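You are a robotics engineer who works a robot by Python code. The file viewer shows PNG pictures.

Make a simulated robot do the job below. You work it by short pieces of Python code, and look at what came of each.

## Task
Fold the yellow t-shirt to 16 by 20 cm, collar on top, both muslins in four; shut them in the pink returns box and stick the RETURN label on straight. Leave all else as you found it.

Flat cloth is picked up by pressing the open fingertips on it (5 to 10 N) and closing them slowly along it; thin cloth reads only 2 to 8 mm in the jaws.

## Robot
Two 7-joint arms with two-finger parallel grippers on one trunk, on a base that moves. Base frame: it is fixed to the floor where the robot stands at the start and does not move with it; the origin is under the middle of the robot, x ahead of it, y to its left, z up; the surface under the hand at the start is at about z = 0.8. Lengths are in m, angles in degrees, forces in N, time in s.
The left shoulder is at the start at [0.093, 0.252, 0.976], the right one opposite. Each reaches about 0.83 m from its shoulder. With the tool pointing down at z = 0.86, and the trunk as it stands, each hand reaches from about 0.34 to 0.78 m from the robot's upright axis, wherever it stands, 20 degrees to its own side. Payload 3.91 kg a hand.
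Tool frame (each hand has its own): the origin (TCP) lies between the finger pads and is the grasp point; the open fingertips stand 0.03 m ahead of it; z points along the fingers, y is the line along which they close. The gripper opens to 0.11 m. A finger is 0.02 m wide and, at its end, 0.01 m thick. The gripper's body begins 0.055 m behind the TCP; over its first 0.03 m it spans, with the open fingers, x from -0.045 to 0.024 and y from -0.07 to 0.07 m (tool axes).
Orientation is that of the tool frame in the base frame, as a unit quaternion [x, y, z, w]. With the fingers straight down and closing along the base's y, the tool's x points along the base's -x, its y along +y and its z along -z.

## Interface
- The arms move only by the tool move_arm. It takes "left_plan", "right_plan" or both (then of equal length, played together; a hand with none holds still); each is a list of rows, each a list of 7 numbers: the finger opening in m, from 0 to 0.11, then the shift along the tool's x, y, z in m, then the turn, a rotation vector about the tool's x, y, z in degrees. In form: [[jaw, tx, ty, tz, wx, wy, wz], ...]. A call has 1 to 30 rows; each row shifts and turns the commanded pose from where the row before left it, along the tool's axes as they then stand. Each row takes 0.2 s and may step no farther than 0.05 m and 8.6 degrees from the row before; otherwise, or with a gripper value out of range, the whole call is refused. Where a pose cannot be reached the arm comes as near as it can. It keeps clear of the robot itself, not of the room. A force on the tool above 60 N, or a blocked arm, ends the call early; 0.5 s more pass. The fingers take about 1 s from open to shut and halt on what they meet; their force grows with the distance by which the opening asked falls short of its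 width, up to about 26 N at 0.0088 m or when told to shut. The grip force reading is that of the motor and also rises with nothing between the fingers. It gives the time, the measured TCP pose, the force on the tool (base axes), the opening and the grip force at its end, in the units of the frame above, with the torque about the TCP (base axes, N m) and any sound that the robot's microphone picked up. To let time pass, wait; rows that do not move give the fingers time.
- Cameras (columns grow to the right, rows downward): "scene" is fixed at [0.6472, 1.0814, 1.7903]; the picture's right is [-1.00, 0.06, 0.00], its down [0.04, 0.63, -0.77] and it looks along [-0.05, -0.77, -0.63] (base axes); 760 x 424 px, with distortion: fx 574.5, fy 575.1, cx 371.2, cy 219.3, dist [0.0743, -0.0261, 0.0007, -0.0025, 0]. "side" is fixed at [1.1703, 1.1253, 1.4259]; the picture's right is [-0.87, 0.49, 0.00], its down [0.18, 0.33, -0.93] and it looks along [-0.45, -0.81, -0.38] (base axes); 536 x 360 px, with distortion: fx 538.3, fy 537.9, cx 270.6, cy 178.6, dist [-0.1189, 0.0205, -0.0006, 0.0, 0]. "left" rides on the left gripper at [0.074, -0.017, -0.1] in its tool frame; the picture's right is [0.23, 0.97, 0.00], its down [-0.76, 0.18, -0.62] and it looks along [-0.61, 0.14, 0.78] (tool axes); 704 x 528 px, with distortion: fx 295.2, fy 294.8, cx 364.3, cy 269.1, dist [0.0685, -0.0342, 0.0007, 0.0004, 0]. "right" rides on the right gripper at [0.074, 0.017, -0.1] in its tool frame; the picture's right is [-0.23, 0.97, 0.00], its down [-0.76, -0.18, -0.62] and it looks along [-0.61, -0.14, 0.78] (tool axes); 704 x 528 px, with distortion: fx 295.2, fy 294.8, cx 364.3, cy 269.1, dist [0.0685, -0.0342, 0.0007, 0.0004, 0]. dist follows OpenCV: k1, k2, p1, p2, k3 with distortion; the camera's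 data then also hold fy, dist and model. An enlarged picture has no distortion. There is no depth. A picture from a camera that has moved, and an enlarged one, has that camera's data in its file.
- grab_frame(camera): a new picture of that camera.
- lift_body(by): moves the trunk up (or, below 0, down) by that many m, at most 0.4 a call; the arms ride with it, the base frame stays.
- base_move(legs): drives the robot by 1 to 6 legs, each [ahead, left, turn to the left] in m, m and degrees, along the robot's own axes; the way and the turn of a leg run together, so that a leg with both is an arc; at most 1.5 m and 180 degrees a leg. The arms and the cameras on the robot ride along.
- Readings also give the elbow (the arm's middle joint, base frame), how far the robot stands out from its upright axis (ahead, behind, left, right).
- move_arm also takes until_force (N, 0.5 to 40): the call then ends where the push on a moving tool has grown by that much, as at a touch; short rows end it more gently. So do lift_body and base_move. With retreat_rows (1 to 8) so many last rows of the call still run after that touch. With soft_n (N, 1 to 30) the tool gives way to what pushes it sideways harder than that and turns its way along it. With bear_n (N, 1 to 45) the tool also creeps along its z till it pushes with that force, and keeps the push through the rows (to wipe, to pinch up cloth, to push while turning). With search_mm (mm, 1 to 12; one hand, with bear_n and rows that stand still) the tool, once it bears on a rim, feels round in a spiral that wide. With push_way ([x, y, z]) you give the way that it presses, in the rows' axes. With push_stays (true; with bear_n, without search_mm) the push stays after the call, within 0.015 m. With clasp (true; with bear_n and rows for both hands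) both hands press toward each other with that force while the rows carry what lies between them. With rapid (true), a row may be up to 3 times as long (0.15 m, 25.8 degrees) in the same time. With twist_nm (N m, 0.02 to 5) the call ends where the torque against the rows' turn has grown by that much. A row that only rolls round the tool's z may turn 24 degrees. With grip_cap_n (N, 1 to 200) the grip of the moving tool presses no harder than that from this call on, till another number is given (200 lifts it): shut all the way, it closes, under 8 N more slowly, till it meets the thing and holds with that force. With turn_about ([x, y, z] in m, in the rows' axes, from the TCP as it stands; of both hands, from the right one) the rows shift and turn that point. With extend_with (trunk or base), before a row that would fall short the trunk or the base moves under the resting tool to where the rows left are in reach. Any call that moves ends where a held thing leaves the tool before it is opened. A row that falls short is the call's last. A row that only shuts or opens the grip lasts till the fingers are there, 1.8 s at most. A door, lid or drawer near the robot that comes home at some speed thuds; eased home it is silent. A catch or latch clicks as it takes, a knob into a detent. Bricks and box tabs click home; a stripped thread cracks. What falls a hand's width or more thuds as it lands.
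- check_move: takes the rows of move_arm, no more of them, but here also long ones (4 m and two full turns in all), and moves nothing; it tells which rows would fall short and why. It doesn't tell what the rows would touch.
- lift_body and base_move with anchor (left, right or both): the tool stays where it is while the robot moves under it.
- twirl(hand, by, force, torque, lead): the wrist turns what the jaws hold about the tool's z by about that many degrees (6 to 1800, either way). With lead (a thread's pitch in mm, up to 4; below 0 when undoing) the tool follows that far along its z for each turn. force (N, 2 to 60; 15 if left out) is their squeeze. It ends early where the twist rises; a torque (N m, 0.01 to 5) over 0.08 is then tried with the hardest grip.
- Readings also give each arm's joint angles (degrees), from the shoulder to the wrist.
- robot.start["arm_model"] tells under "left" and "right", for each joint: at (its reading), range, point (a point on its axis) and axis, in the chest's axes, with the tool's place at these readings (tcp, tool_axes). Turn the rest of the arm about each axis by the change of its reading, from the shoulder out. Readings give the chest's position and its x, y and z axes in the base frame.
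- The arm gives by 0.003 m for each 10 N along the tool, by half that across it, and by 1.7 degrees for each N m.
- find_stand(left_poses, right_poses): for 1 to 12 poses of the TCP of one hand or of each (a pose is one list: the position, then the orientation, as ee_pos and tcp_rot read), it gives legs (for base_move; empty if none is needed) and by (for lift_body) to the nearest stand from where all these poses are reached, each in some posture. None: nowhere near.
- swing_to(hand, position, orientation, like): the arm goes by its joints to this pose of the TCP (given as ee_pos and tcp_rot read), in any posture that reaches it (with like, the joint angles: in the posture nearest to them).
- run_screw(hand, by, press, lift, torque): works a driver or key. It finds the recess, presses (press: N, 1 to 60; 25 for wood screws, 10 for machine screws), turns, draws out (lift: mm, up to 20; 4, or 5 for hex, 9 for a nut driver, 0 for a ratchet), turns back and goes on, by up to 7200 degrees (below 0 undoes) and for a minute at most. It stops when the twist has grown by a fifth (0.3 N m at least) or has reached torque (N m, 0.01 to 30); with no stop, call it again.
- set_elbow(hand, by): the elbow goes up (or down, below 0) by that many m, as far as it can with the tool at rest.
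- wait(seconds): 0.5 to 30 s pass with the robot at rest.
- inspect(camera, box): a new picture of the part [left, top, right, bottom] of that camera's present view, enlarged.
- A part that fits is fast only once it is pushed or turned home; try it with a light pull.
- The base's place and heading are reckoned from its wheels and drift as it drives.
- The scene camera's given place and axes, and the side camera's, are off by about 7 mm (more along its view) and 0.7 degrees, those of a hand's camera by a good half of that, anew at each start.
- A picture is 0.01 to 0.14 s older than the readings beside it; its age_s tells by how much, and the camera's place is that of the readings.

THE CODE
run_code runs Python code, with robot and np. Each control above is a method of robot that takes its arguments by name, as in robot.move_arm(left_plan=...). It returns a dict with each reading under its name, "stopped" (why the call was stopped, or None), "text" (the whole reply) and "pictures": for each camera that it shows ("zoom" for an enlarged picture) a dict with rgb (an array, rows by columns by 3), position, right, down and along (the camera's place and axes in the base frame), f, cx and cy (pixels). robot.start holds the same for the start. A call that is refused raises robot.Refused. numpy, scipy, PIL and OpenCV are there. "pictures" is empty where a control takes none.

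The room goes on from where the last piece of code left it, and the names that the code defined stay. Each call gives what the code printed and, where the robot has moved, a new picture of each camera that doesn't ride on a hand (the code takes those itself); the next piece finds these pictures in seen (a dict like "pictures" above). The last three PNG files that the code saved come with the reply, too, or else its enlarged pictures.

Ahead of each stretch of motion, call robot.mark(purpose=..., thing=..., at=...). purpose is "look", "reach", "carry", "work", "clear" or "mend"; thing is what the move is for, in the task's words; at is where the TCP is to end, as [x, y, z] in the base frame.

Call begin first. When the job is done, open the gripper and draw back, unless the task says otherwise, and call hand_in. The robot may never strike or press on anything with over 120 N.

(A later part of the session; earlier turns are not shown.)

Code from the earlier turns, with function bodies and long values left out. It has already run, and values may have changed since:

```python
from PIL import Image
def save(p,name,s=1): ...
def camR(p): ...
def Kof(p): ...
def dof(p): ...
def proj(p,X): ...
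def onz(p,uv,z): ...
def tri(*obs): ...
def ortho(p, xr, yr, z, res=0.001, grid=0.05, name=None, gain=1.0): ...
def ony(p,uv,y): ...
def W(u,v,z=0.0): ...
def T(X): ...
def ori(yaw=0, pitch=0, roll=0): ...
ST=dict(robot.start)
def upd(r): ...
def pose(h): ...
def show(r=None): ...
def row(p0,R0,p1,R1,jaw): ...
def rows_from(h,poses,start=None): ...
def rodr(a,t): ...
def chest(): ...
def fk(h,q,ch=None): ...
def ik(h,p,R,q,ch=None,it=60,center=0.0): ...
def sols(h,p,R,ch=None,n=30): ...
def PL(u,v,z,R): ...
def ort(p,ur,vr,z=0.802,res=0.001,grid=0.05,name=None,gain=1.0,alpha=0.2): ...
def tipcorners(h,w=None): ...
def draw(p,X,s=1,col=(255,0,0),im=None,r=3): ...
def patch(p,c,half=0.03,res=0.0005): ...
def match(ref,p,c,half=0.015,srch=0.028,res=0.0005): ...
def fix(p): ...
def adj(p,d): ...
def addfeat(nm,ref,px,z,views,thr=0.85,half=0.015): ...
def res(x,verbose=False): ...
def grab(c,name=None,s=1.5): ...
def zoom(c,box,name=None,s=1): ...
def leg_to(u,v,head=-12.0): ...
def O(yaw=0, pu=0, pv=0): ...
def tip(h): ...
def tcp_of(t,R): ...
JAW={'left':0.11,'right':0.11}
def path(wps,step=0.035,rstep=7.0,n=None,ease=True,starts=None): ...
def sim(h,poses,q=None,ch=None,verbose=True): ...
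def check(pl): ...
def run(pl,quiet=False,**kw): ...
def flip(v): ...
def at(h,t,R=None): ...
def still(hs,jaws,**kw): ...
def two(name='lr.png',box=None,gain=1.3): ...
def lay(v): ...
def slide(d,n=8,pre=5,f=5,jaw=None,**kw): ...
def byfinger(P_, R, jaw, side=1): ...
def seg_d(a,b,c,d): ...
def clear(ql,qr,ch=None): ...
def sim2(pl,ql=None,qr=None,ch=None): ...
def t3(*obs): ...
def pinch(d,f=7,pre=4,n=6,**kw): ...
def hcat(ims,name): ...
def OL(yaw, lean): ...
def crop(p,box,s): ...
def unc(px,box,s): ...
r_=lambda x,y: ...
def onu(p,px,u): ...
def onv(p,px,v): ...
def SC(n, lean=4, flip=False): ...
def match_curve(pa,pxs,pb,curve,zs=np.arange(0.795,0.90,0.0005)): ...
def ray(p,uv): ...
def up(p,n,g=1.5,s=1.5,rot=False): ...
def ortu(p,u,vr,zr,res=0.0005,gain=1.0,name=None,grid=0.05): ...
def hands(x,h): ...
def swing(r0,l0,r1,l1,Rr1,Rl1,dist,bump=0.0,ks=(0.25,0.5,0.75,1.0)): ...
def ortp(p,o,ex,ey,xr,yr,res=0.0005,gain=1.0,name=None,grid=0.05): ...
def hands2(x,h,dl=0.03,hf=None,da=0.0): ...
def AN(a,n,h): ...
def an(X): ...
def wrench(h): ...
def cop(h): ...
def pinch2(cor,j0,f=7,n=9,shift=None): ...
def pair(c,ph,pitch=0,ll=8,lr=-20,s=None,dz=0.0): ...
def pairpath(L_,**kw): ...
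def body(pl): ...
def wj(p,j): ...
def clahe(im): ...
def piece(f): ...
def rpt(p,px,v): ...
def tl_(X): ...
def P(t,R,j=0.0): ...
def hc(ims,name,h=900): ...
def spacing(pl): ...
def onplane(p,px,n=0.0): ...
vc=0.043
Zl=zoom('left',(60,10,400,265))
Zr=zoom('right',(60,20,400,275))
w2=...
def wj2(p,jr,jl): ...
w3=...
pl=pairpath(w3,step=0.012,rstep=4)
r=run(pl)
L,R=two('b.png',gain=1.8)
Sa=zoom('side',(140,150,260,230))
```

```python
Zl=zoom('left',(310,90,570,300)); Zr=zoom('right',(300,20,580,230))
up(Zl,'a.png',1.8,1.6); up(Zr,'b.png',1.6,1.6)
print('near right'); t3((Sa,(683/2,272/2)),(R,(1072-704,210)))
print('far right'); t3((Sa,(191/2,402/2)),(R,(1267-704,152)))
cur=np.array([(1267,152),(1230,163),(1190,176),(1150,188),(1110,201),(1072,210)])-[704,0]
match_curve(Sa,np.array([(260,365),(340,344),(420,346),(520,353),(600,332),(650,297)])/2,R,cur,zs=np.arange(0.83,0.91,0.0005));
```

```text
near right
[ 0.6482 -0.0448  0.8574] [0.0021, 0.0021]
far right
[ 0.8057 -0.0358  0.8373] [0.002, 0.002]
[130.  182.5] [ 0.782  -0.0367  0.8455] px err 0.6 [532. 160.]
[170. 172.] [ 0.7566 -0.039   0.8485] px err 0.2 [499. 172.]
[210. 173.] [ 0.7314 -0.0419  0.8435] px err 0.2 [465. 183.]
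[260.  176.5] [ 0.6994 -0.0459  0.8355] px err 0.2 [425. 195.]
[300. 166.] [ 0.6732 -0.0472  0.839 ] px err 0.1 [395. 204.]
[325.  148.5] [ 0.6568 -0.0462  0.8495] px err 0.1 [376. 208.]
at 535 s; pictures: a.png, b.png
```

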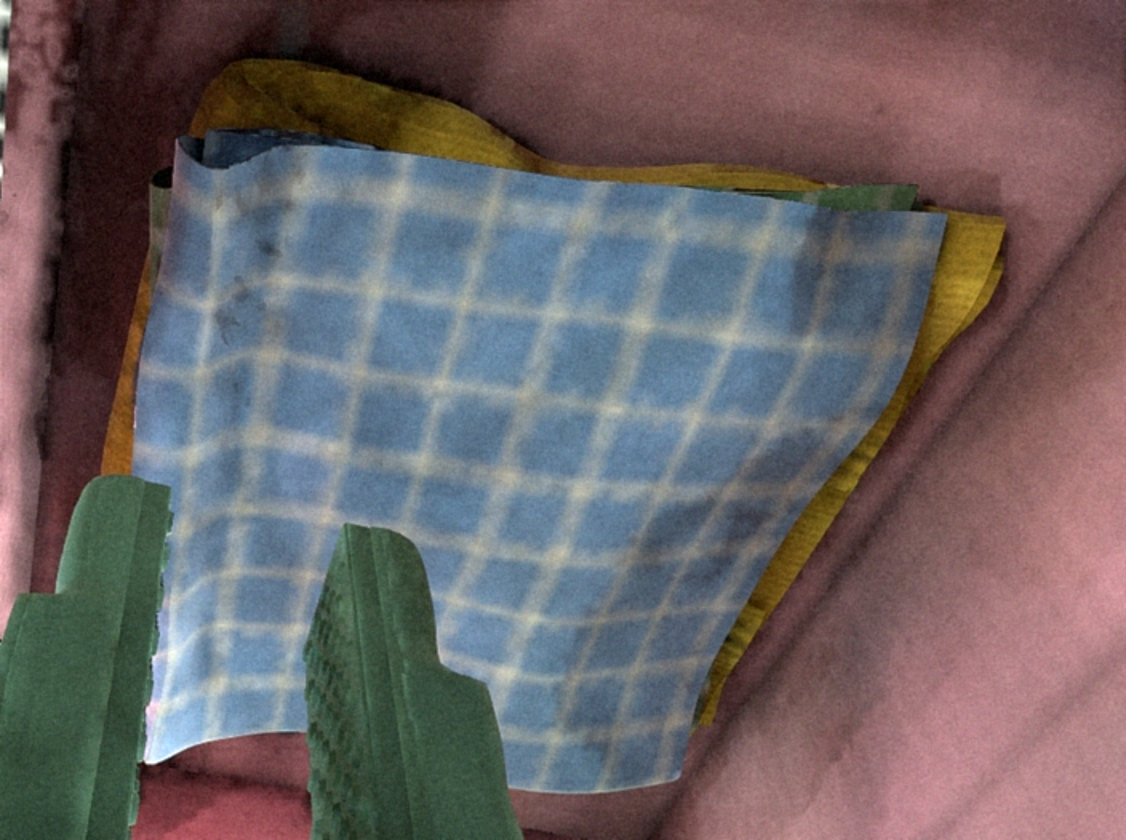

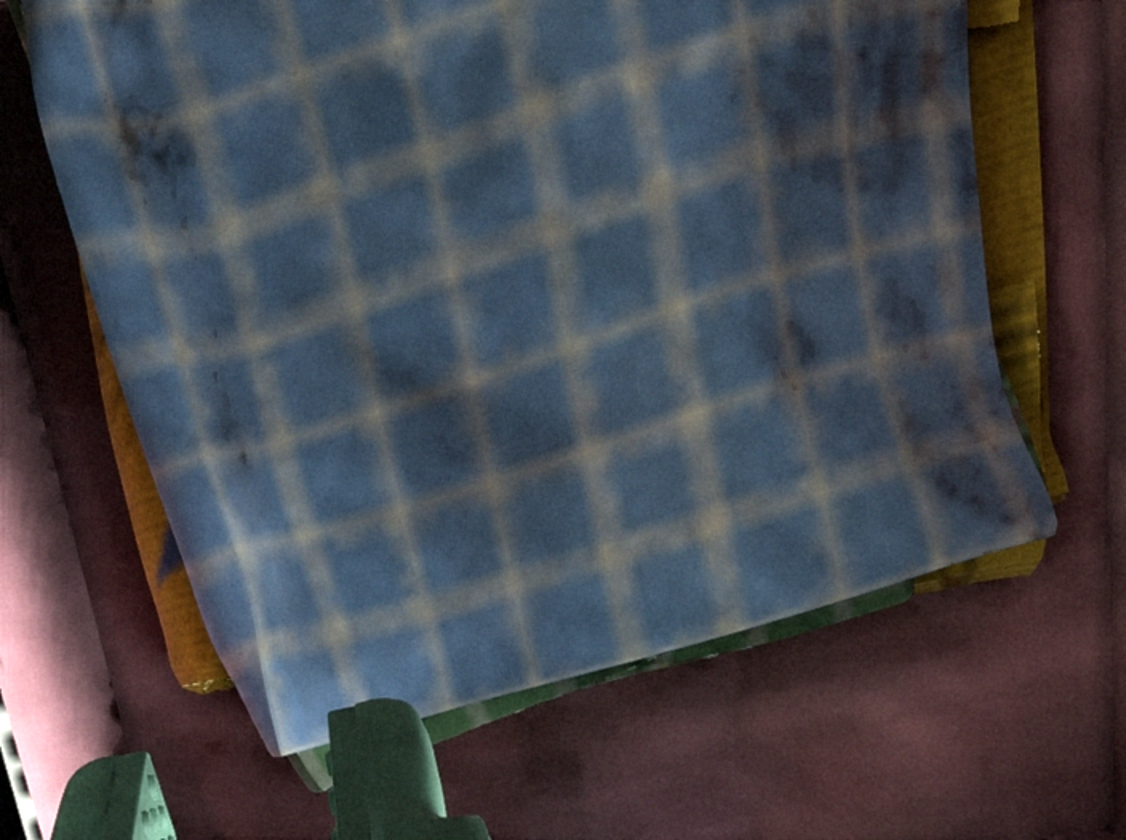

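```python
Cz=zoom('scene',(170,50,400,280)); up(Cz,'a.png',1.5,1.9)
Sz=zoom('side',(110,70,200,255)); up(Sz,'b.png',0.9,2.2)
```

```text
at 535 s; pictures: a.png, b.png
```

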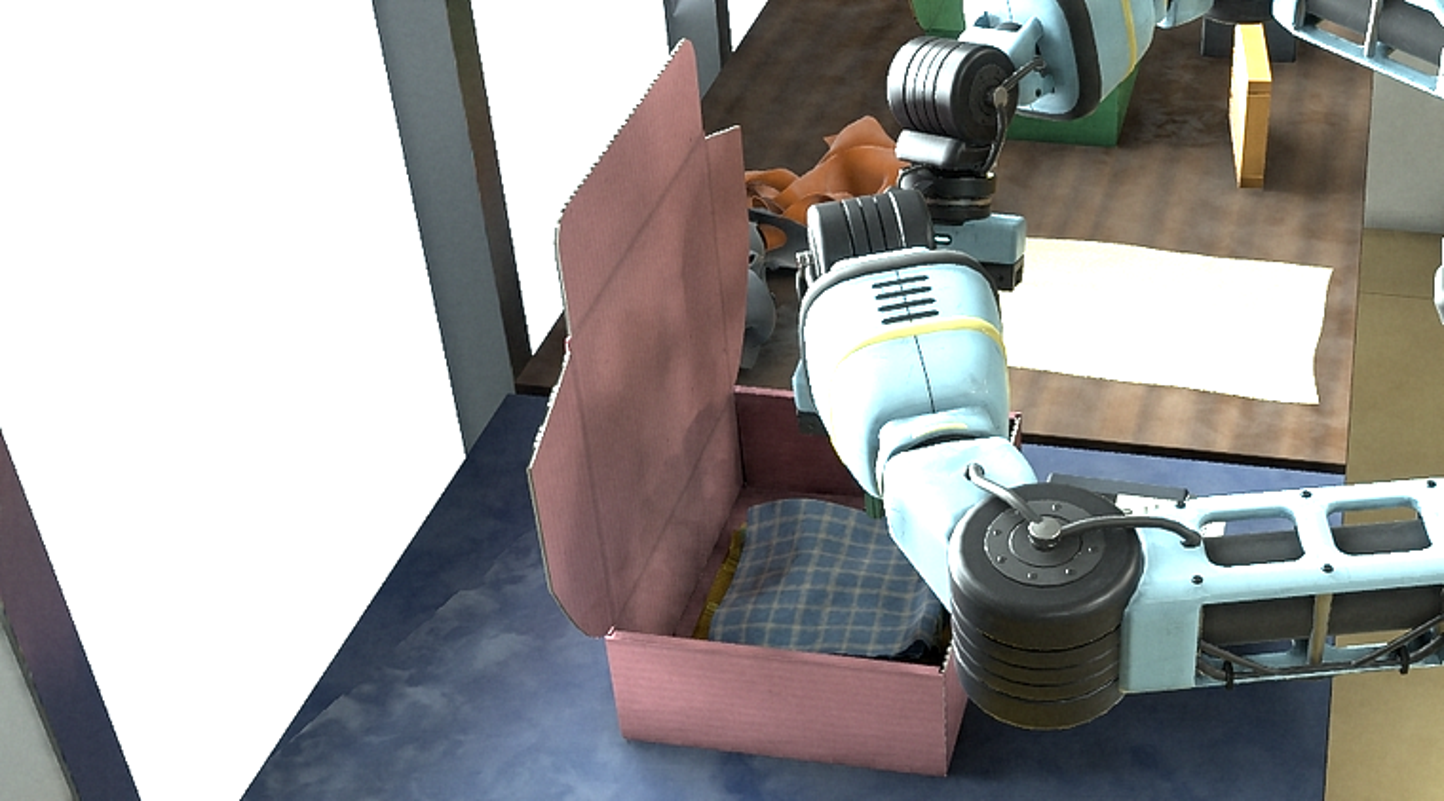

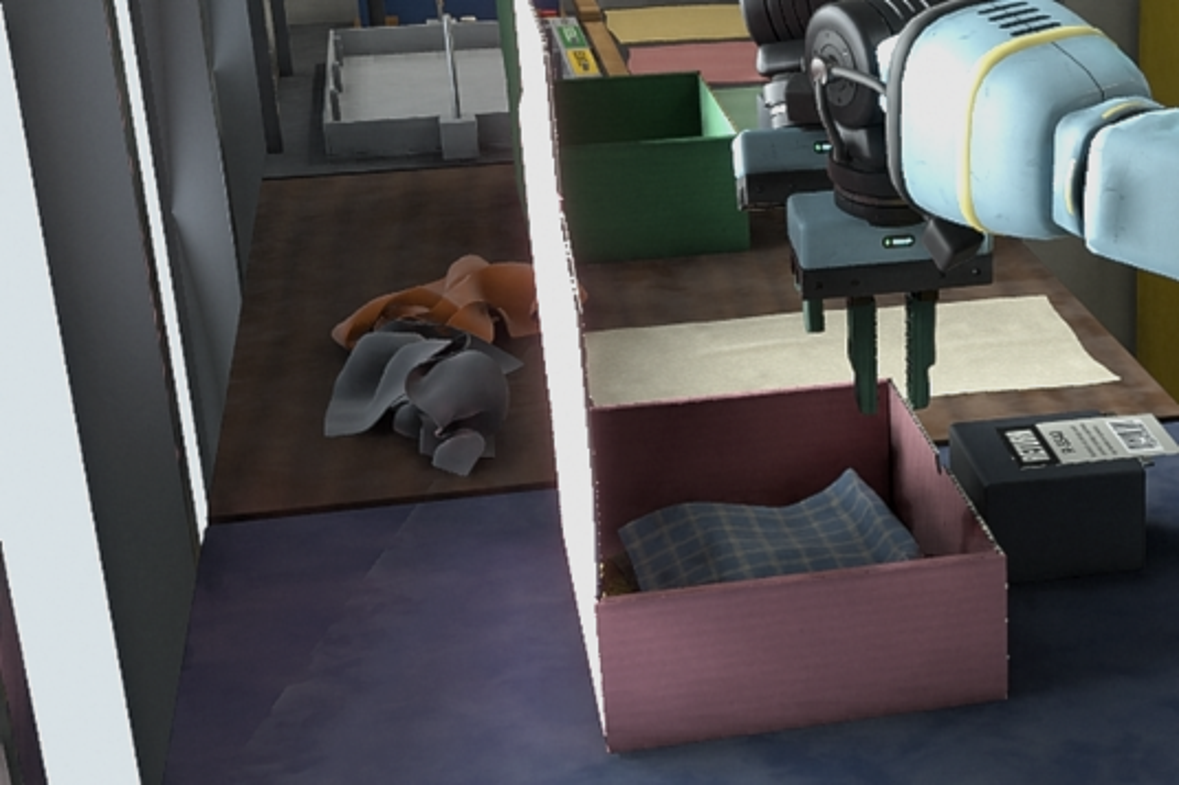

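```python
o=np.array([0.834,0,0]); ex=np.array([0,-1.,0]); ez=np.array([0,0,1.])
i1=ortp(Cz,o,ex,ez,(-0.30,0.22),(0.86,1.24),res=0.0005,gain=1.4,grid=0.02); Image.fromarray(i1).save('a.png')
ims=[ortp(p,o+[0.003,0,0],ex,ez,(-0.30,0.22),(0.86,1.24),res=0.0007,gain=1.4,grid=0.05) for p in (L,R)]; hcat(ims,'b.png')
for k in ('La','Lb','Lc','Ld','Le','Lf'): pass
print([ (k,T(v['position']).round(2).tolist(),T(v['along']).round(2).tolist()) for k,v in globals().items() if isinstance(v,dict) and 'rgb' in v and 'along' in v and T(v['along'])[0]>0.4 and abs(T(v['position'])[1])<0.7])
```

```text
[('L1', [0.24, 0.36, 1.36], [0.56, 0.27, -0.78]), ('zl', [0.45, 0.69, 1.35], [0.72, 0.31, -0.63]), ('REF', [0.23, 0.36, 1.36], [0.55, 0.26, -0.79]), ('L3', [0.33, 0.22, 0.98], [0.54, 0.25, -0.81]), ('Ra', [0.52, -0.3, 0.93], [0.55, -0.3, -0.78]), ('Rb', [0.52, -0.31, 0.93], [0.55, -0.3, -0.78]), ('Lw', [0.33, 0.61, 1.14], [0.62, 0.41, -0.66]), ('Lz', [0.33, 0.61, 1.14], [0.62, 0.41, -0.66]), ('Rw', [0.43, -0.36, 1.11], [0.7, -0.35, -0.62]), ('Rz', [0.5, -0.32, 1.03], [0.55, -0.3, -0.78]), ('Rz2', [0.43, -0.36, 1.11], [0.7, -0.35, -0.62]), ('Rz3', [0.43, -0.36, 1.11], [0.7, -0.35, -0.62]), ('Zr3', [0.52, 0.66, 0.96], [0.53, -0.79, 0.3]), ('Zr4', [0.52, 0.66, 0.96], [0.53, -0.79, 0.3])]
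at 535 s; pictures: a.png, b.png
```

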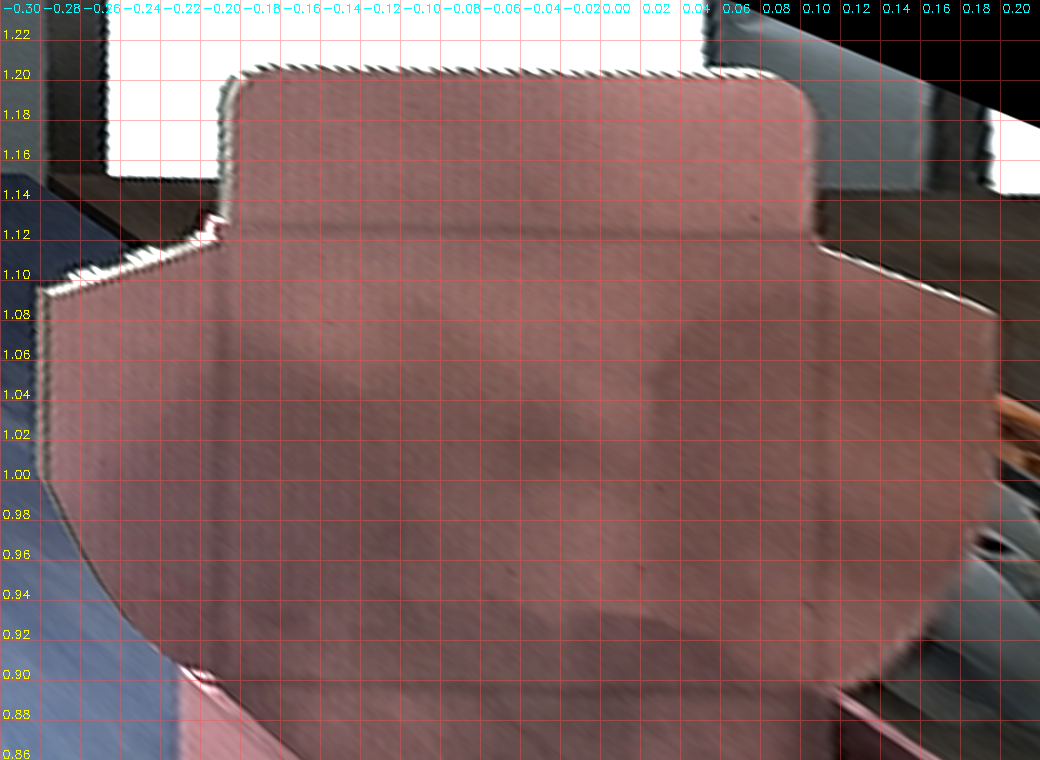

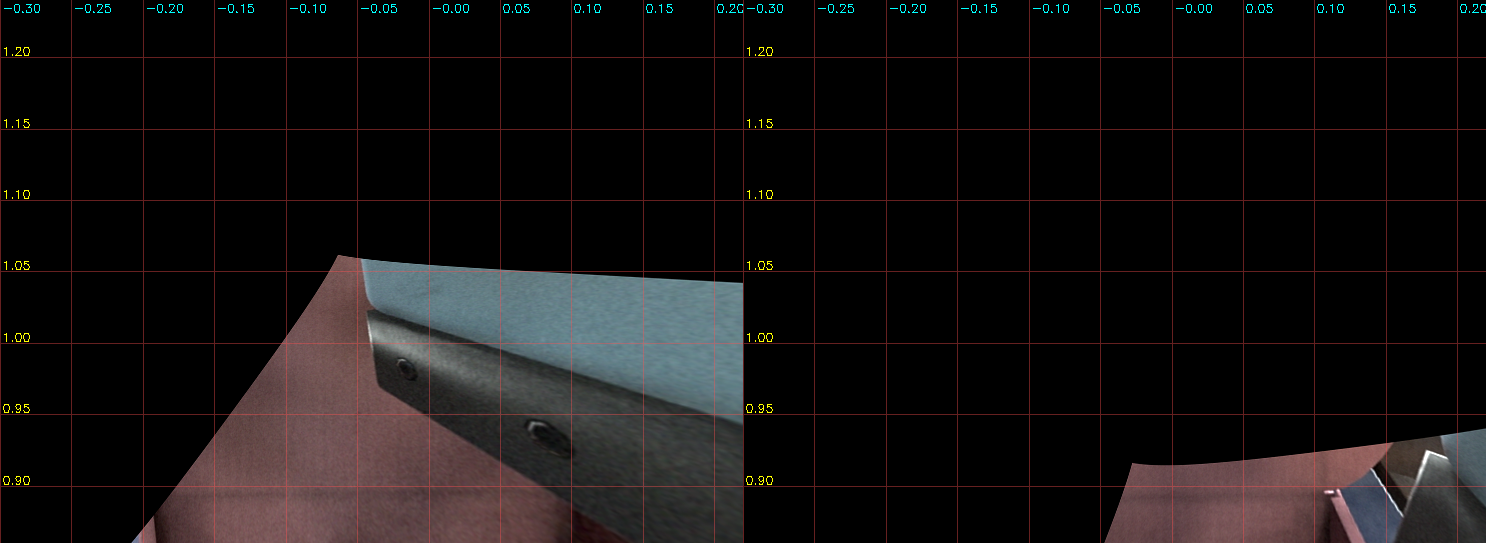

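```python
p_,Rm,pts,_=fk('left',np.array(ST['left_joint angles'],float)); print(T(pts).round(3), np.linalg.norm(pts[1]-pts[3]),np.linalg.norm(pts[3]-pts[5]),np.linalg.norm(pts[5]-p_))
HU,HZ=0.838,0.897; LS=0.228
def dirv(a): return np.array([-np.sin(np.radians(a)),0,np.cos(np.radians(a))])
def flap_pose(phi,th,v,r=0.035,lag=0):
    c=np.array([HU,v,HZ])+LS*dirv(phi); return c+r*dirv(phi+th),O(-90,phi+th+lag,0)
vf=0.10
app=[((0.70,0.12,1.12),O(-90,14,-4),0.035),((0.79,vf,1.225),O(-90,24,0),0.045),((0.822,vf,1.222),O(-90,24,0),0.045),((0.846,vf,1.168),O(-90,24,0),0.045)]
fold=[(*flap_pose(ph,th,vf),0.007) for ph,th in[(0,24),(0,45),(-2,70),(-5,95),(-8,120)]]
pl=path({'left':app+fold},step=0.03,rstep=7); Q=sim('left',pl['left']); print(Q[::4].round()); 
r=robot.check_move(left_plan=rows_from('left',[P(*s) for s in app+fold])); print(r['text'])
p_,Rm,pts,_=fk('left',Q[-1]); print(T(pts).round(3))
```

```text
[[0.187 0.238 1.153]
 [0.188 0.308 1.153]
 [0.279 0.347 1.148]
 [0.505 0.411 1.14 ]
 [0.572 0.334 1.151]
 [0.657 0.144 1.178]
 [0.656 0.136 1.123]] 0.33416272633869926 0.308680907066706 0.19000220530434547
left maxerr 0.0042 at 12 min margin 4 at 12 qmin [ 94. -16. -88.   6. -44. -96. -68.] qmax [141.  24. -81.  99.  96. -70.   8.] elbow zmin 1.04
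[[115.  24. -83.  90.  92. -89. -23.]
 [130.  22. -86.  86.  96. -92. -24.]
 [140.  12. -85.  65.  93. -96. -36.]
 [140. -16. -82.   6.  82. -91. -68.]
 [131.  10. -83.  66.  71. -85. -34.]
 [124.  19. -86.  92.  38. -79. -13.]
 [109.  20. -87.  98.  -5. -78.  -1.]
 [ 94.  17. -82.  86. -44. -70.   8.]]
every row is in reach
[[0.187 0.238 1.153]
 [0.188 0.308 1.153]
 [0.277 0.337 1.118]
 [0.494 0.375 1.037]
 [0.556 0.294 1.027]
 [0.633 0.1   1.027]
 [0.684 0.1   1.048]]
at 535 s; pictures: scene, side
```

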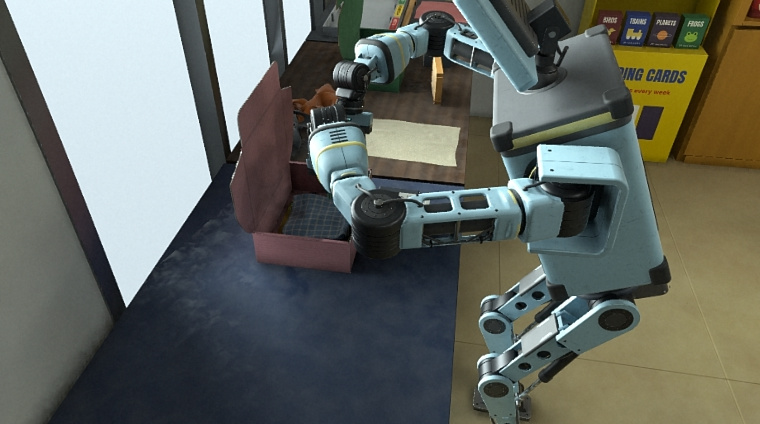

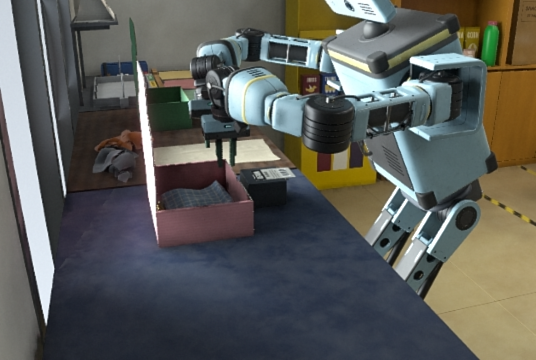

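```python
Rf=O(-90,38,0); zf=T(Rf.apply([0,0,1])); tf=np.array([0.84,vf,1.165]); pre=tf-0.075*zf; print(pre)
wl=[((0.69,0.118,1.09),O(-90,15,-5),0.04),((0.755,0.105,1.205),O(-90,33,0),0.06),(pre,Rf,0.06)]
wr=[((0.67,-0.10,1.02),OL(-98,-26),0.03),((0.715,-0.19,1.08),OL(-113,-37),0.04),((0.745,-0.215,1.10),OL(-120,-42),0.045)]
pl=path({'left':wl,'right':wr},step=0.03,rstep=6); print(len(pl['left'])); sim2(pl); body(pl); r=check(pl)
if 'every row' in r['text']:
    robot.mark(purpose='reach',thing='pink box lid, tuck flap',at=at('left',pre,Rf))
    r=run(pl); L,R=two(gain=1.3)
    ims=[ortp(p,np.array([0.838,0,0]),ex,ez,(-0.30,0.22),(0.86,1.24),res=0.0007,gain=1.4,grid=0.05) for p in (L,R)]; hcat(ims,'b.png')
```

```text
[0.79382539 0.1        1.22410081]
12
left maxerr 0.0000 at 11 min margin 24 at 7 qmin [115.  10. -86.  66.  75. -91. -35.] qmax [140.  24. -83.  91.  93. -88. -22.] elbow zmin 1.16
right maxerr 0.0000 at 2 min margin 39 at 5 qmin [116.  36. -95.  83. -75.  70. -33.] qmax [121.  55. -72.  96. -69.  76. -31.] elbow zmin 1.17
clear min 0.084 at 0 of 12
[('left', 'umax 0.797 zmin 1.053'), ('right', 'umax 0.786 zmin 1.030')]
every row is in reach
>> ["left joints allow a turn about the tool's z of: [140.0, -240.0]", "right joints allow a turn about the tool's z of: [230.0, -140.0]"]
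t 537.8 stopped None base [0.1375, 0.0303, -12.2]
  left tcp(uvz) [0.7736 0.0998 1.2486] tip [0.7921 0.0998 1.2251] zax [ 0.62 -0.   -0.78] yax [ 0.78 -0.    0.62] F [ 0.6 -0.2  1.3] jaw 0.0598 0.0 q [137, 10, -81, 67, 73, -89, -35]
  right tcp(uvz) [ 0.7356 -0.2319  1.1224] tip [ 0.7456 -0.2145  1.1001] zax [ 0.33  0.58 -0.74] yax [ 0.87 -0.5   0.  ] F [-0.1 -0.   0.6] jaw 0.045 0.0 q [128, 56, -90, 82, -61, 66, -35]
at 538 s; pictures: scene, side, lr.png, b.png
```

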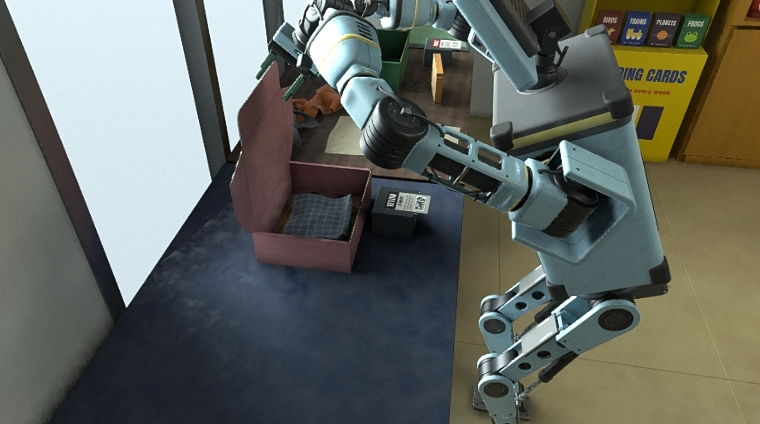

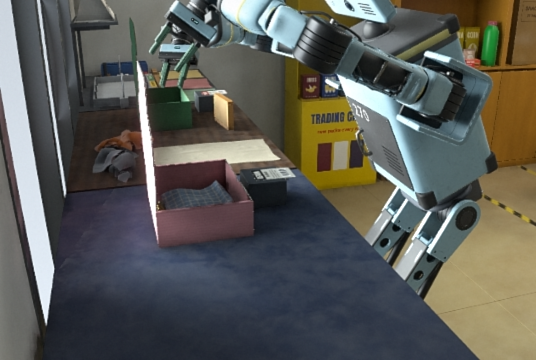

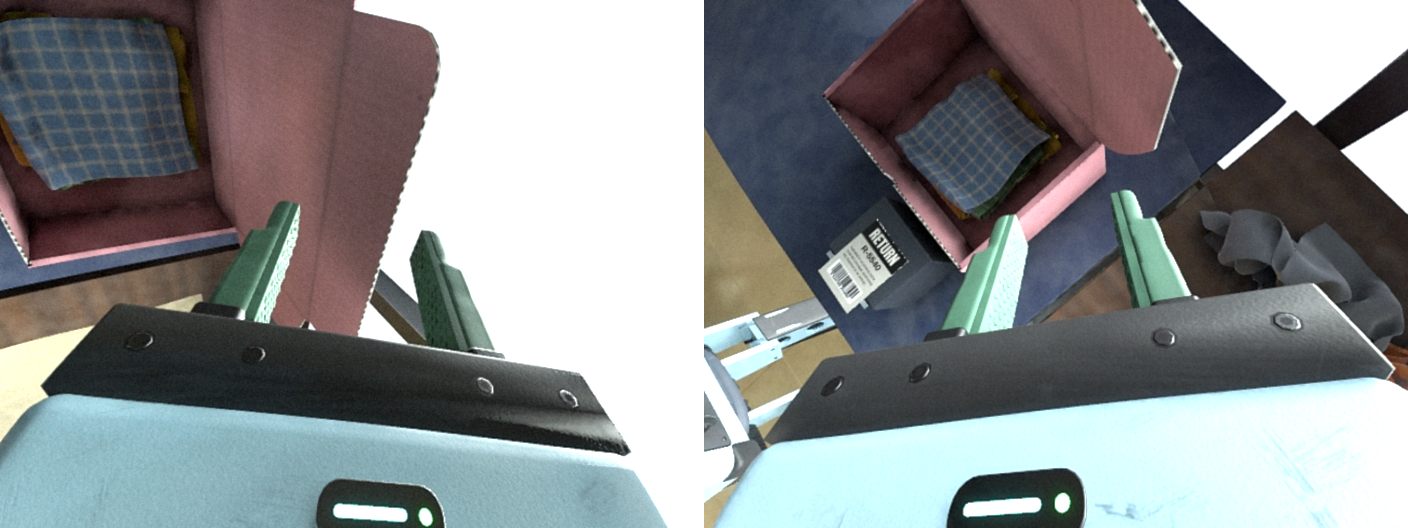

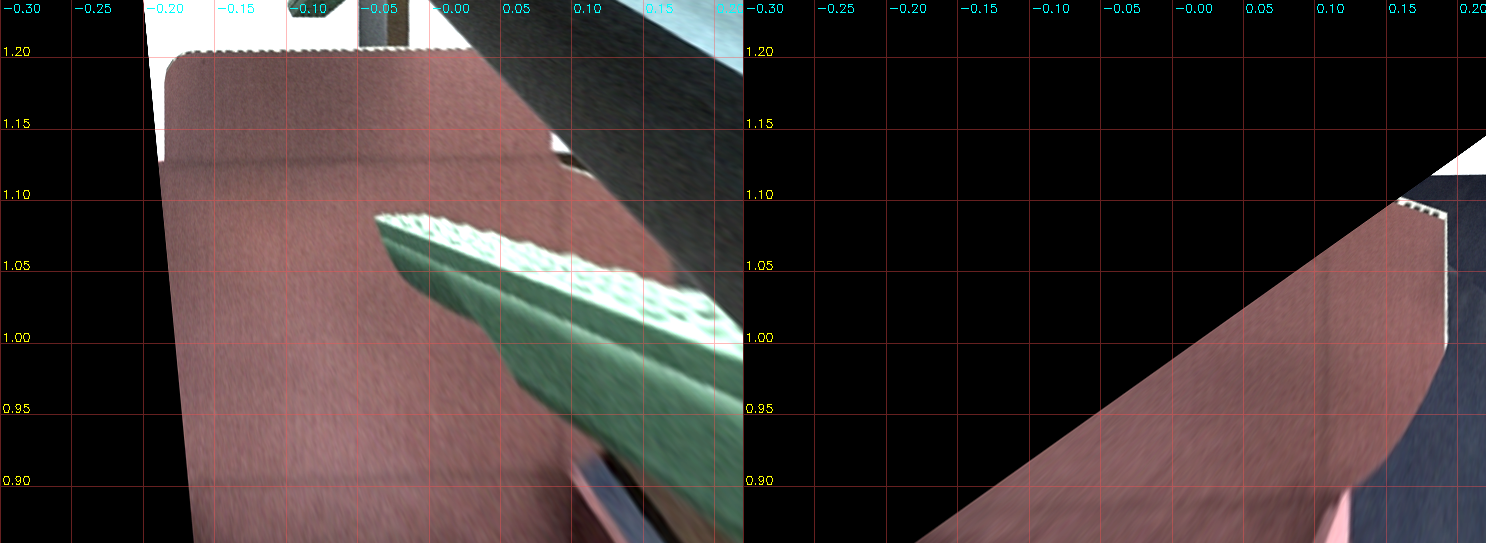

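```python
HU=0.840
Z0={h:wrench(h) for h in('left','right')}
def flap_pose(phi,th,v,r=0.035,lag=5,dz=-0.001):
    c=np.array([HU,v,HZ+dz])+LS*dirv(phi); return c+r*dirv(phi+th),O(-90,phi+th+lag,0)
pl=path({'left':[(tf+[0.001,0,0],Rf,0.06)]},step=0.02)
robot.mark(purpose='reach',thing='pink box lid, tuck flap',at=at('left',tf,Rf))
r=run(pl,quiet=True)
ws=[((0.831,vf,1.159),O(-90,38,0),0.035),(*flap_pose(0,34,vf),0.012),(*flap_pose(0,40,vf),0.009),(*flap_pose(0,55,vf),0.009),(*flap_pose(-1,70,vf),0.009)]
pl=path({'left':ws},step=0.006,rstep=5); print(len(pl['left']))
robot.mark(purpose='work',thing='pink box lid (crease the tuck flap)',at=at('left',ws[-1][0],ws[-1][1]))
r=run(pl)
def dw(h):
    F,M=wrench(h); print(h,'dF',T(F-Z0[h][0]).round(2),'dM',T(M-Z0[h][1]).round(3))
dw('left')
L=grab('left'); up(L,'a.png',1.2,1.4); Sa=zoom('side',(90,40,290,260)); up(Sa,'b.png',1.0,2.0);
```

```text
>> ["left joints allow a turn about the tool's z of: [130.0, -220.0]"]
13
>> ["left joints allow a turn about the tool's z of: [200.0, -240.0]", 'stopped in row 11 (left hand): the held thing left the tool; the commanded pose is now the measured one']
t 542.3 stopped stopped in row 11 (left hand): the held thing left the tool; the commanded pose is now the measured one base [0.1375, 0.0303, -12.2]
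  left tcp(uvz) [0.7832 0.0995 1.1578] tip [0.8102 0.0993 1.1447] zax [ 0.9  -0.01 -0.44] yax [0.44 0.   0.9 ] F [ 0.7 -0.1  4.1] jaw 0.0104 3.6 q [128, 19, -92, 94, 40, -76, -8]
  right tcp(uvz) [ 0.7355 -0.2319  1.1225] tip [ 0.7454 -0.2145  1.1001] zax [ 0.33  0.58 -0.75] yax [ 0.87 -0.5  -0.  ] F [ 0.1 -0.1  0.6] jaw 0.045 0.2 q [127, 55, -90, 82, -61, 66, -36]
left dF [0.2  0.04 2.8 ] dM [0.001 0.235 0.   ]
at 542 s; pictures: scene, side, a.png, b.png
```

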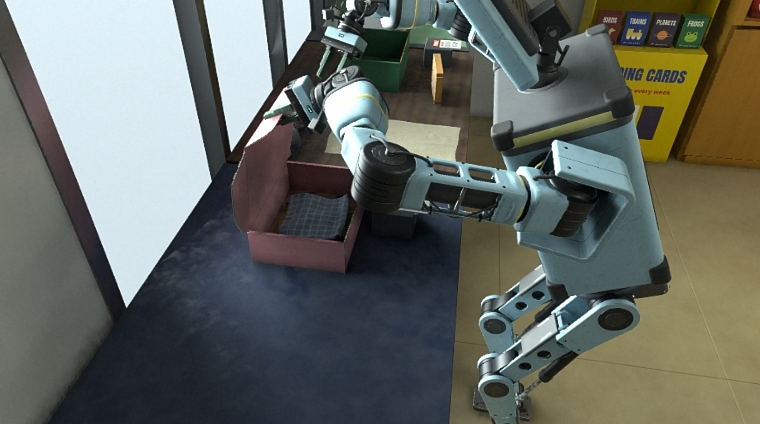

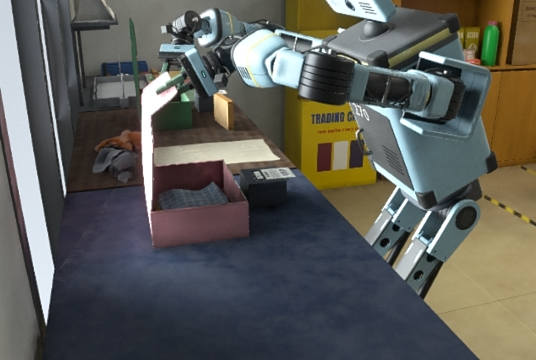

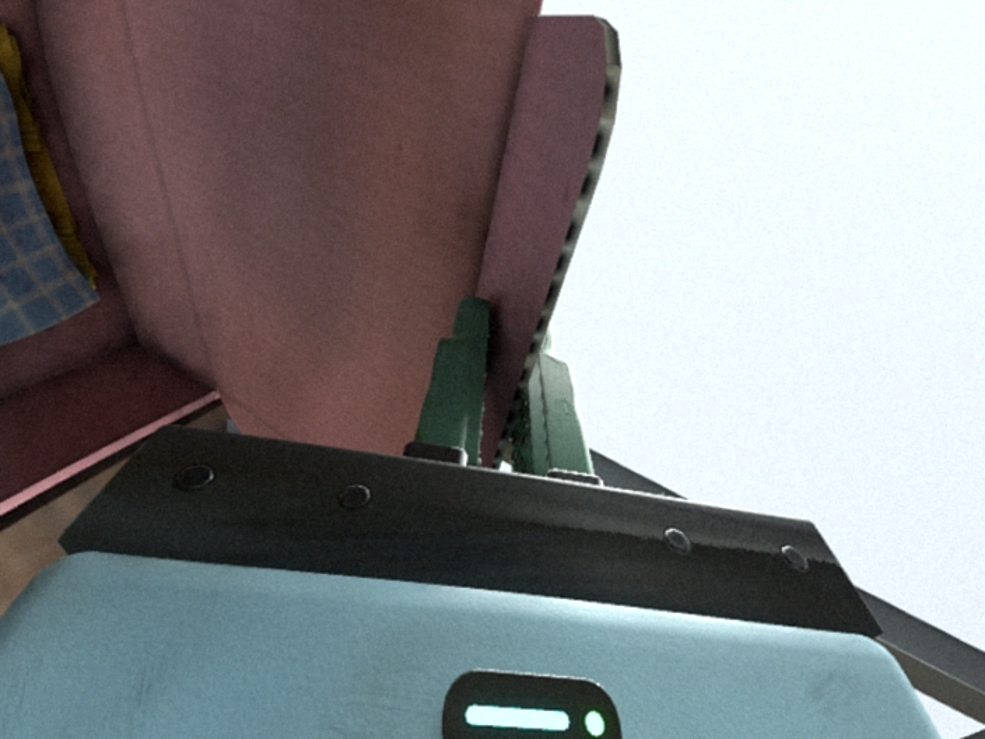

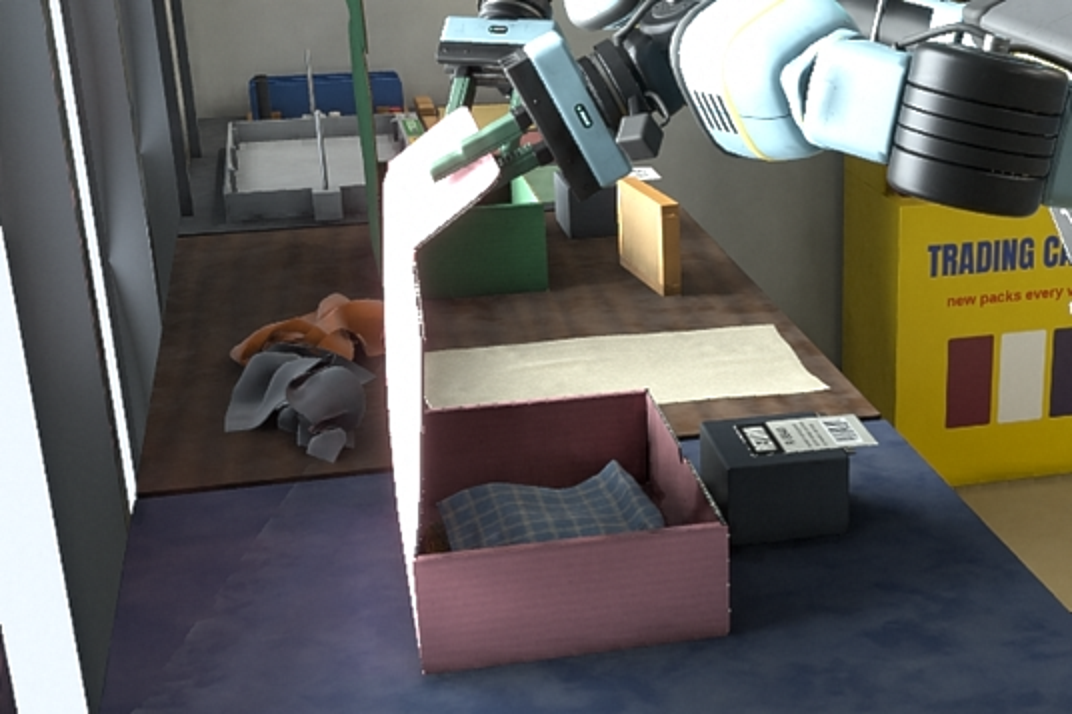

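```python
R0=R; R=grab('right'); Cz=grab('scene')
hcat([ort(R0,(0.56,0.90),(-0.16,0.24),z=0.893,res=0.0006,grid=0.02,gain=1.4),ort(R,(0.56,0.90),(-0.16,0.24),z=0.893,res=0.0006,grid=0.02,gain=1.4)],'o.png')
def onv(p,px,v): return rpt(p,px,v).round(4)
for nm,px,v in[('hinge',(417,557),0.19),('crease',(416,249),0.19),('flap end',(499,172),0.186),('front rim',(728,524),0.198),('rear foot',(423,671),0.198),('front foot',(729,634),0.198)]: print(nm,onv(Sa,np.array(px)/2,v))
print(r['text'])
```

```text
hinge [0.8463 0.19   0.8934]
crease [0.8284 0.19   1.1225]
flap end [0.7685 0.186  1.1706]
front rim [0.6146 0.198  0.8924]
rear foot [0.8499 0.198  0.804 ]
front foot [0.6152 0.198  0.7984]
time: 542.3
left_ee_pos: [0.7868, -0.0655, 1.1578]
left_tcp_rot: [0.659, 0.534, 0.331, 0.415]
left_force: [0.7, -0.3, 4.1]
left_wrist_torque: [0.11, 0.39, 0.03]
left_gripper_width: 0.0104
left_grip_force: 3.6
left_joint angles: [128.0, 19.4, -92.2, 93.9, 39.5, -76.4, -7.8]
left_elbow: [0.5728, 0.2759, 1.2271]
right_ee_pos: [0.6712, -0.3797, 1.1225]
right_tcp_rot: [0.853, 0.382, 0.326, -0.146]
right_force: [0.1, -0.1, 0.6]
right_wrist_torque: [-0.05, 0.02, 0.01]
right_gripper_width: 0.045
right_grip_force: 0.2
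right_joint angles: [127.4, 55.4, -89.8, 82.4, -61.0, 66.2, -35.6]
right_elbow: [0.289, -0.5252, 1.2009]
left joints allow a turn about the tool's z of: [200.0, -240.0]
trunk travel left (down, up): [-0.417, 0.097]
robot x, y, heading: [0.1375, 0.0303, -12.2]
stands out: [0.69, 0.28, 0.39, 0.57]
chest position: [0.175, 0.0204, 1.1637]
chest axes: [[0.8858, -0.1926, -0.4222], [0.2124, 0.9772, 0.0], [0.4126, -0.0897, 0.9065]]
stopped in row 11 (left hand): the held thing left the tool; the commanded pose is now the measured one
at 542 s; pictures: o.png
```

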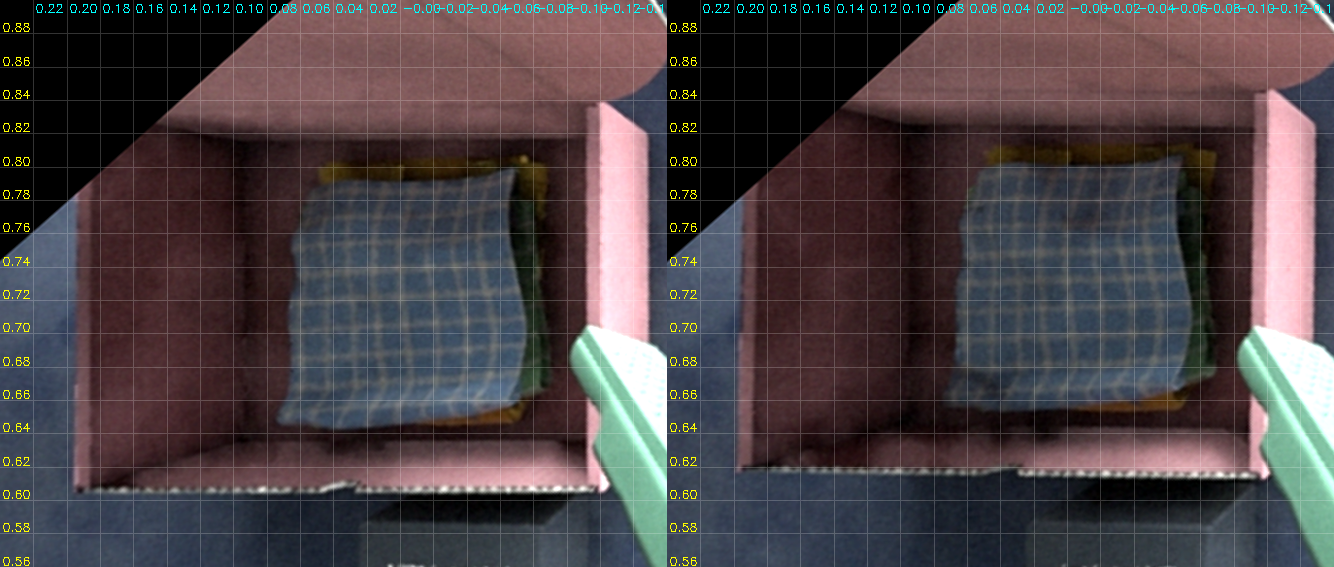

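```python
cc=np.array([0.831,vf,1.1205])
def fp(a,dl,j,c=cc,bite=0.048):
    p=a+dl; t=c+0.079*dirv(a)+0.0015*dirv(a-90)-j/2*dirv(p-90)-bite*dirv(p); return t,O(-90,p,0),j
print(fp(51,13,0.0104)[0],tip('left'))
JAW['left']=0.0104
ws=[fp(58,12,0.014),fp(75,10,0.014),fp(95,7,0.014)]
pl=path({'left':ws},step=0.006,rstep=5); print(len(pl['left'])); sim('left',pl['left'])
robot.mark(purpose='work',thing='pink box lid (crease the tuck flap)',at=at('left',fp(118,4,0.014)[0],fp(118,4,0.014)[1]))
r=run(pl); dw('left')
def Mc(h,c):
    F,M=wrench(h); F=T(F-Z0[h][0]); M=T(M-Z0[h][1]); return (M+np.cross(T(pose(h)[0])-c,F)).round(3)
print(Mc('left',cc))
Sa=zoom('side',(90,40,290,260)); up(Sa,'b.png',1.0,2.0);
```

```text
[0.81141203 0.1        1.14566649] [0.81020622 0.09932507 1.14468651]
10
left maxerr 0.0000 at 5 min margin 33 at 4 qmin [ 96.  20. -90.  95. -29. -82.  -8.] qmax [125.  21. -81. 103.  35. -77.  -2.] elbow zmin 1.05
>> ["left joints allow a turn about the tool's z of: [230.0, -220.0]"]
t 544.8 stopped None base [0.1375, 0.0303, -12.2]
  left tcp(uvz) [0.7702 0.0995 1.1119] tip [0.7996 0.0995 1.1182] zax [ 0.98 -0.    0.21] yax [-0.21  0.    0.98] F [ 1.5 -0.2  4.9] jaw 0.014 1.4 q [117, 19, -107, 100, -15, -85, 18]
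  right tcp(uvz) [ 0.7354 -0.2317  1.1227] tip [ 0.7454 -0.2143  1.1003] zax [ 0.33  0.58 -0.75] yax [ 0.87 -0.5  -0.  ] F [ 0.1 -0.1  0.3] jaw 0.045 0.2 q [127, 55, -90, 82, -61, 66, -36]
left dF [ 0.92 -0.01  3.6 ] dM [-0.045  0.021  0.02 ]
[-0.047  0.232  0.021]
at 545 s; pictures: scene, side, b.png
```

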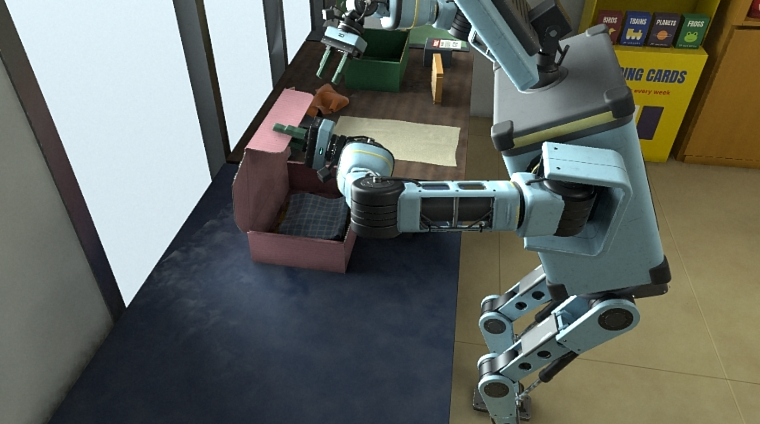

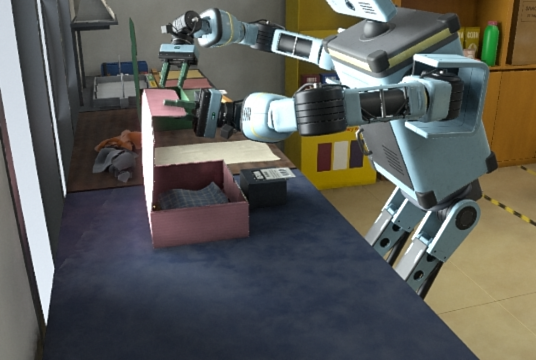

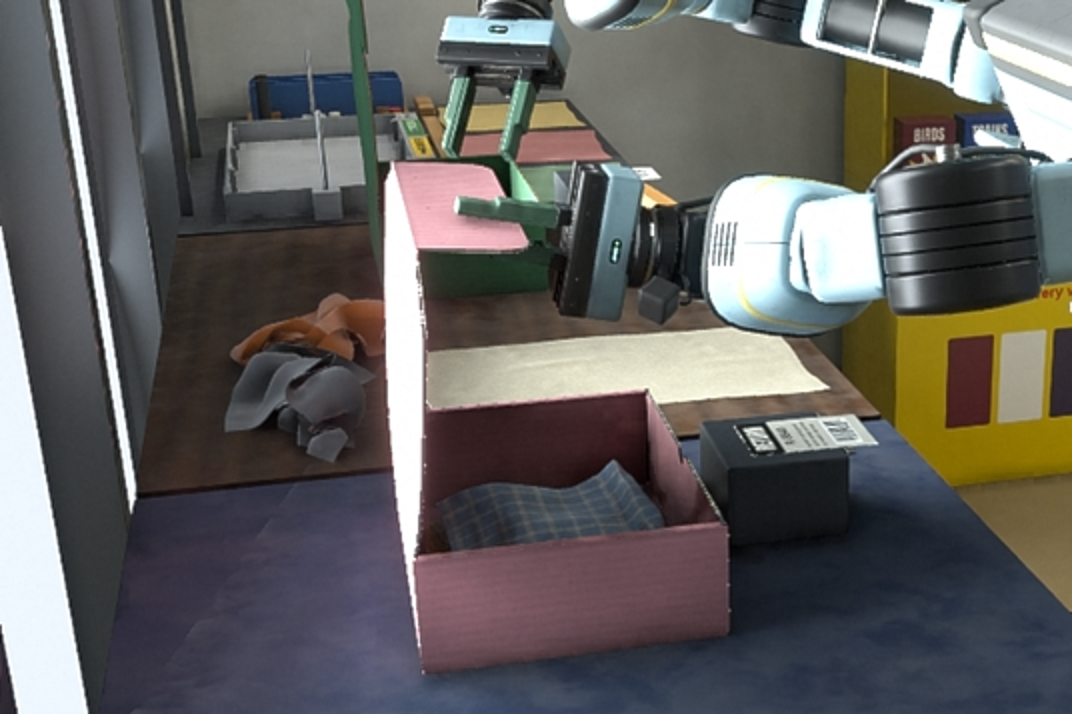

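```python
ws=[fp(110,4,0.014),fp(126,-1,0.016,bite=0.040)]
pl=path({'left':ws},step=0.006,rstep=4.5); Q=sim('left',pl['left']); print(T(fk('left',Q[-1])[2][3:]).round(3)); body(pl)
r=run(pl,quiet=True); dw('left'); print(Mc('left',cc))
Sb=zoom('side',(90,40,290,260))
t1,R1,_=fp(112,-2,0.016,bite=0.035)
ws=[(t1+[-0.003,0,0.004],R1,0.04),((0.745,vf+0.005,1.115),O(-90,95,0),0.06),((0.715,vf+0.02,1.125),O(-88,85,0),0.06)]
pl=path({'left':ws},step=0.012,rstep=5); sim('left',pl['left'])
robot.mark(purpose='clear',thing='pink box lid, tuck flap',at=at('left',ws[-1][0],ws[-1][1]))
r=run(pl)
Sa=zoom('side',(90,40,290,260)); Image.fromarray(np.hstack([up(Sb,None,1.0,2.0)[:,300:900],up(Sa,None,1.0,2.0)[:,300:900]])).save('b.png'); L,R=two()
```

```text
left maxerr 0.0000 at 6 min margin 31 at 0 qmin [  85.   16. -101.   83.  -67.  -84.   11.] qmax [111.  20. -81.  99. -22. -72.  17.] elbow zmin 1.00
[[0.474 0.368 0.996]
 [0.538 0.29  0.977]
 [0.623 0.1   0.965]
 [0.668 0.1   0.997]]
[('left', 'umax 0.774 zmin 0.968')]
>> ["left joints allow a turn about the tool's z of: [220.0, -150.0]"]
left dF [ 0.89 -0.32  8.5 ] dM [-0.11  -0.443  0.09 ]
[-0.123 -0.045  0.106]
left maxerr 0.0000 at 3 min margin 22 at 11 qmin [  78.   15. -105.   85.  -48.  -91.  -34.] qmax [103.  20. -55. 122. -17. -77.  25.] elbow zmin 0.98
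>> ["left joints allow a turn about the tool's z of: [230.0, -240.0]"]
t 549.5 stopped None base [0.1375, 0.0303, -12.2]
  left tcp(uvz) [0.6865 0.1207 1.1241] tip [0.7164 0.1207 1.1212] zax [ 1.   0.  -0.1] yax [0.1  0.03 0.99] F [ 1.8 -0.3  1.4] jaw 0.0588 0.1 q [120, 26, -98, 122, 8, -95, 10]
  right tcp(uvz) [ 0.7356 -0.232   1.1225] tip [ 0.7455 -0.2147  1.1001] zax [ 0.33  0.58 -0.75] yax [ 0.87 -0.5  -0.  ] F [-0.1 -0.2  0.4] jaw 0.045 0.1 q [128, 55, -90, 82, -61, 66, -36]
at 549 s; pictures: scene, side, b.png, lr.png
```

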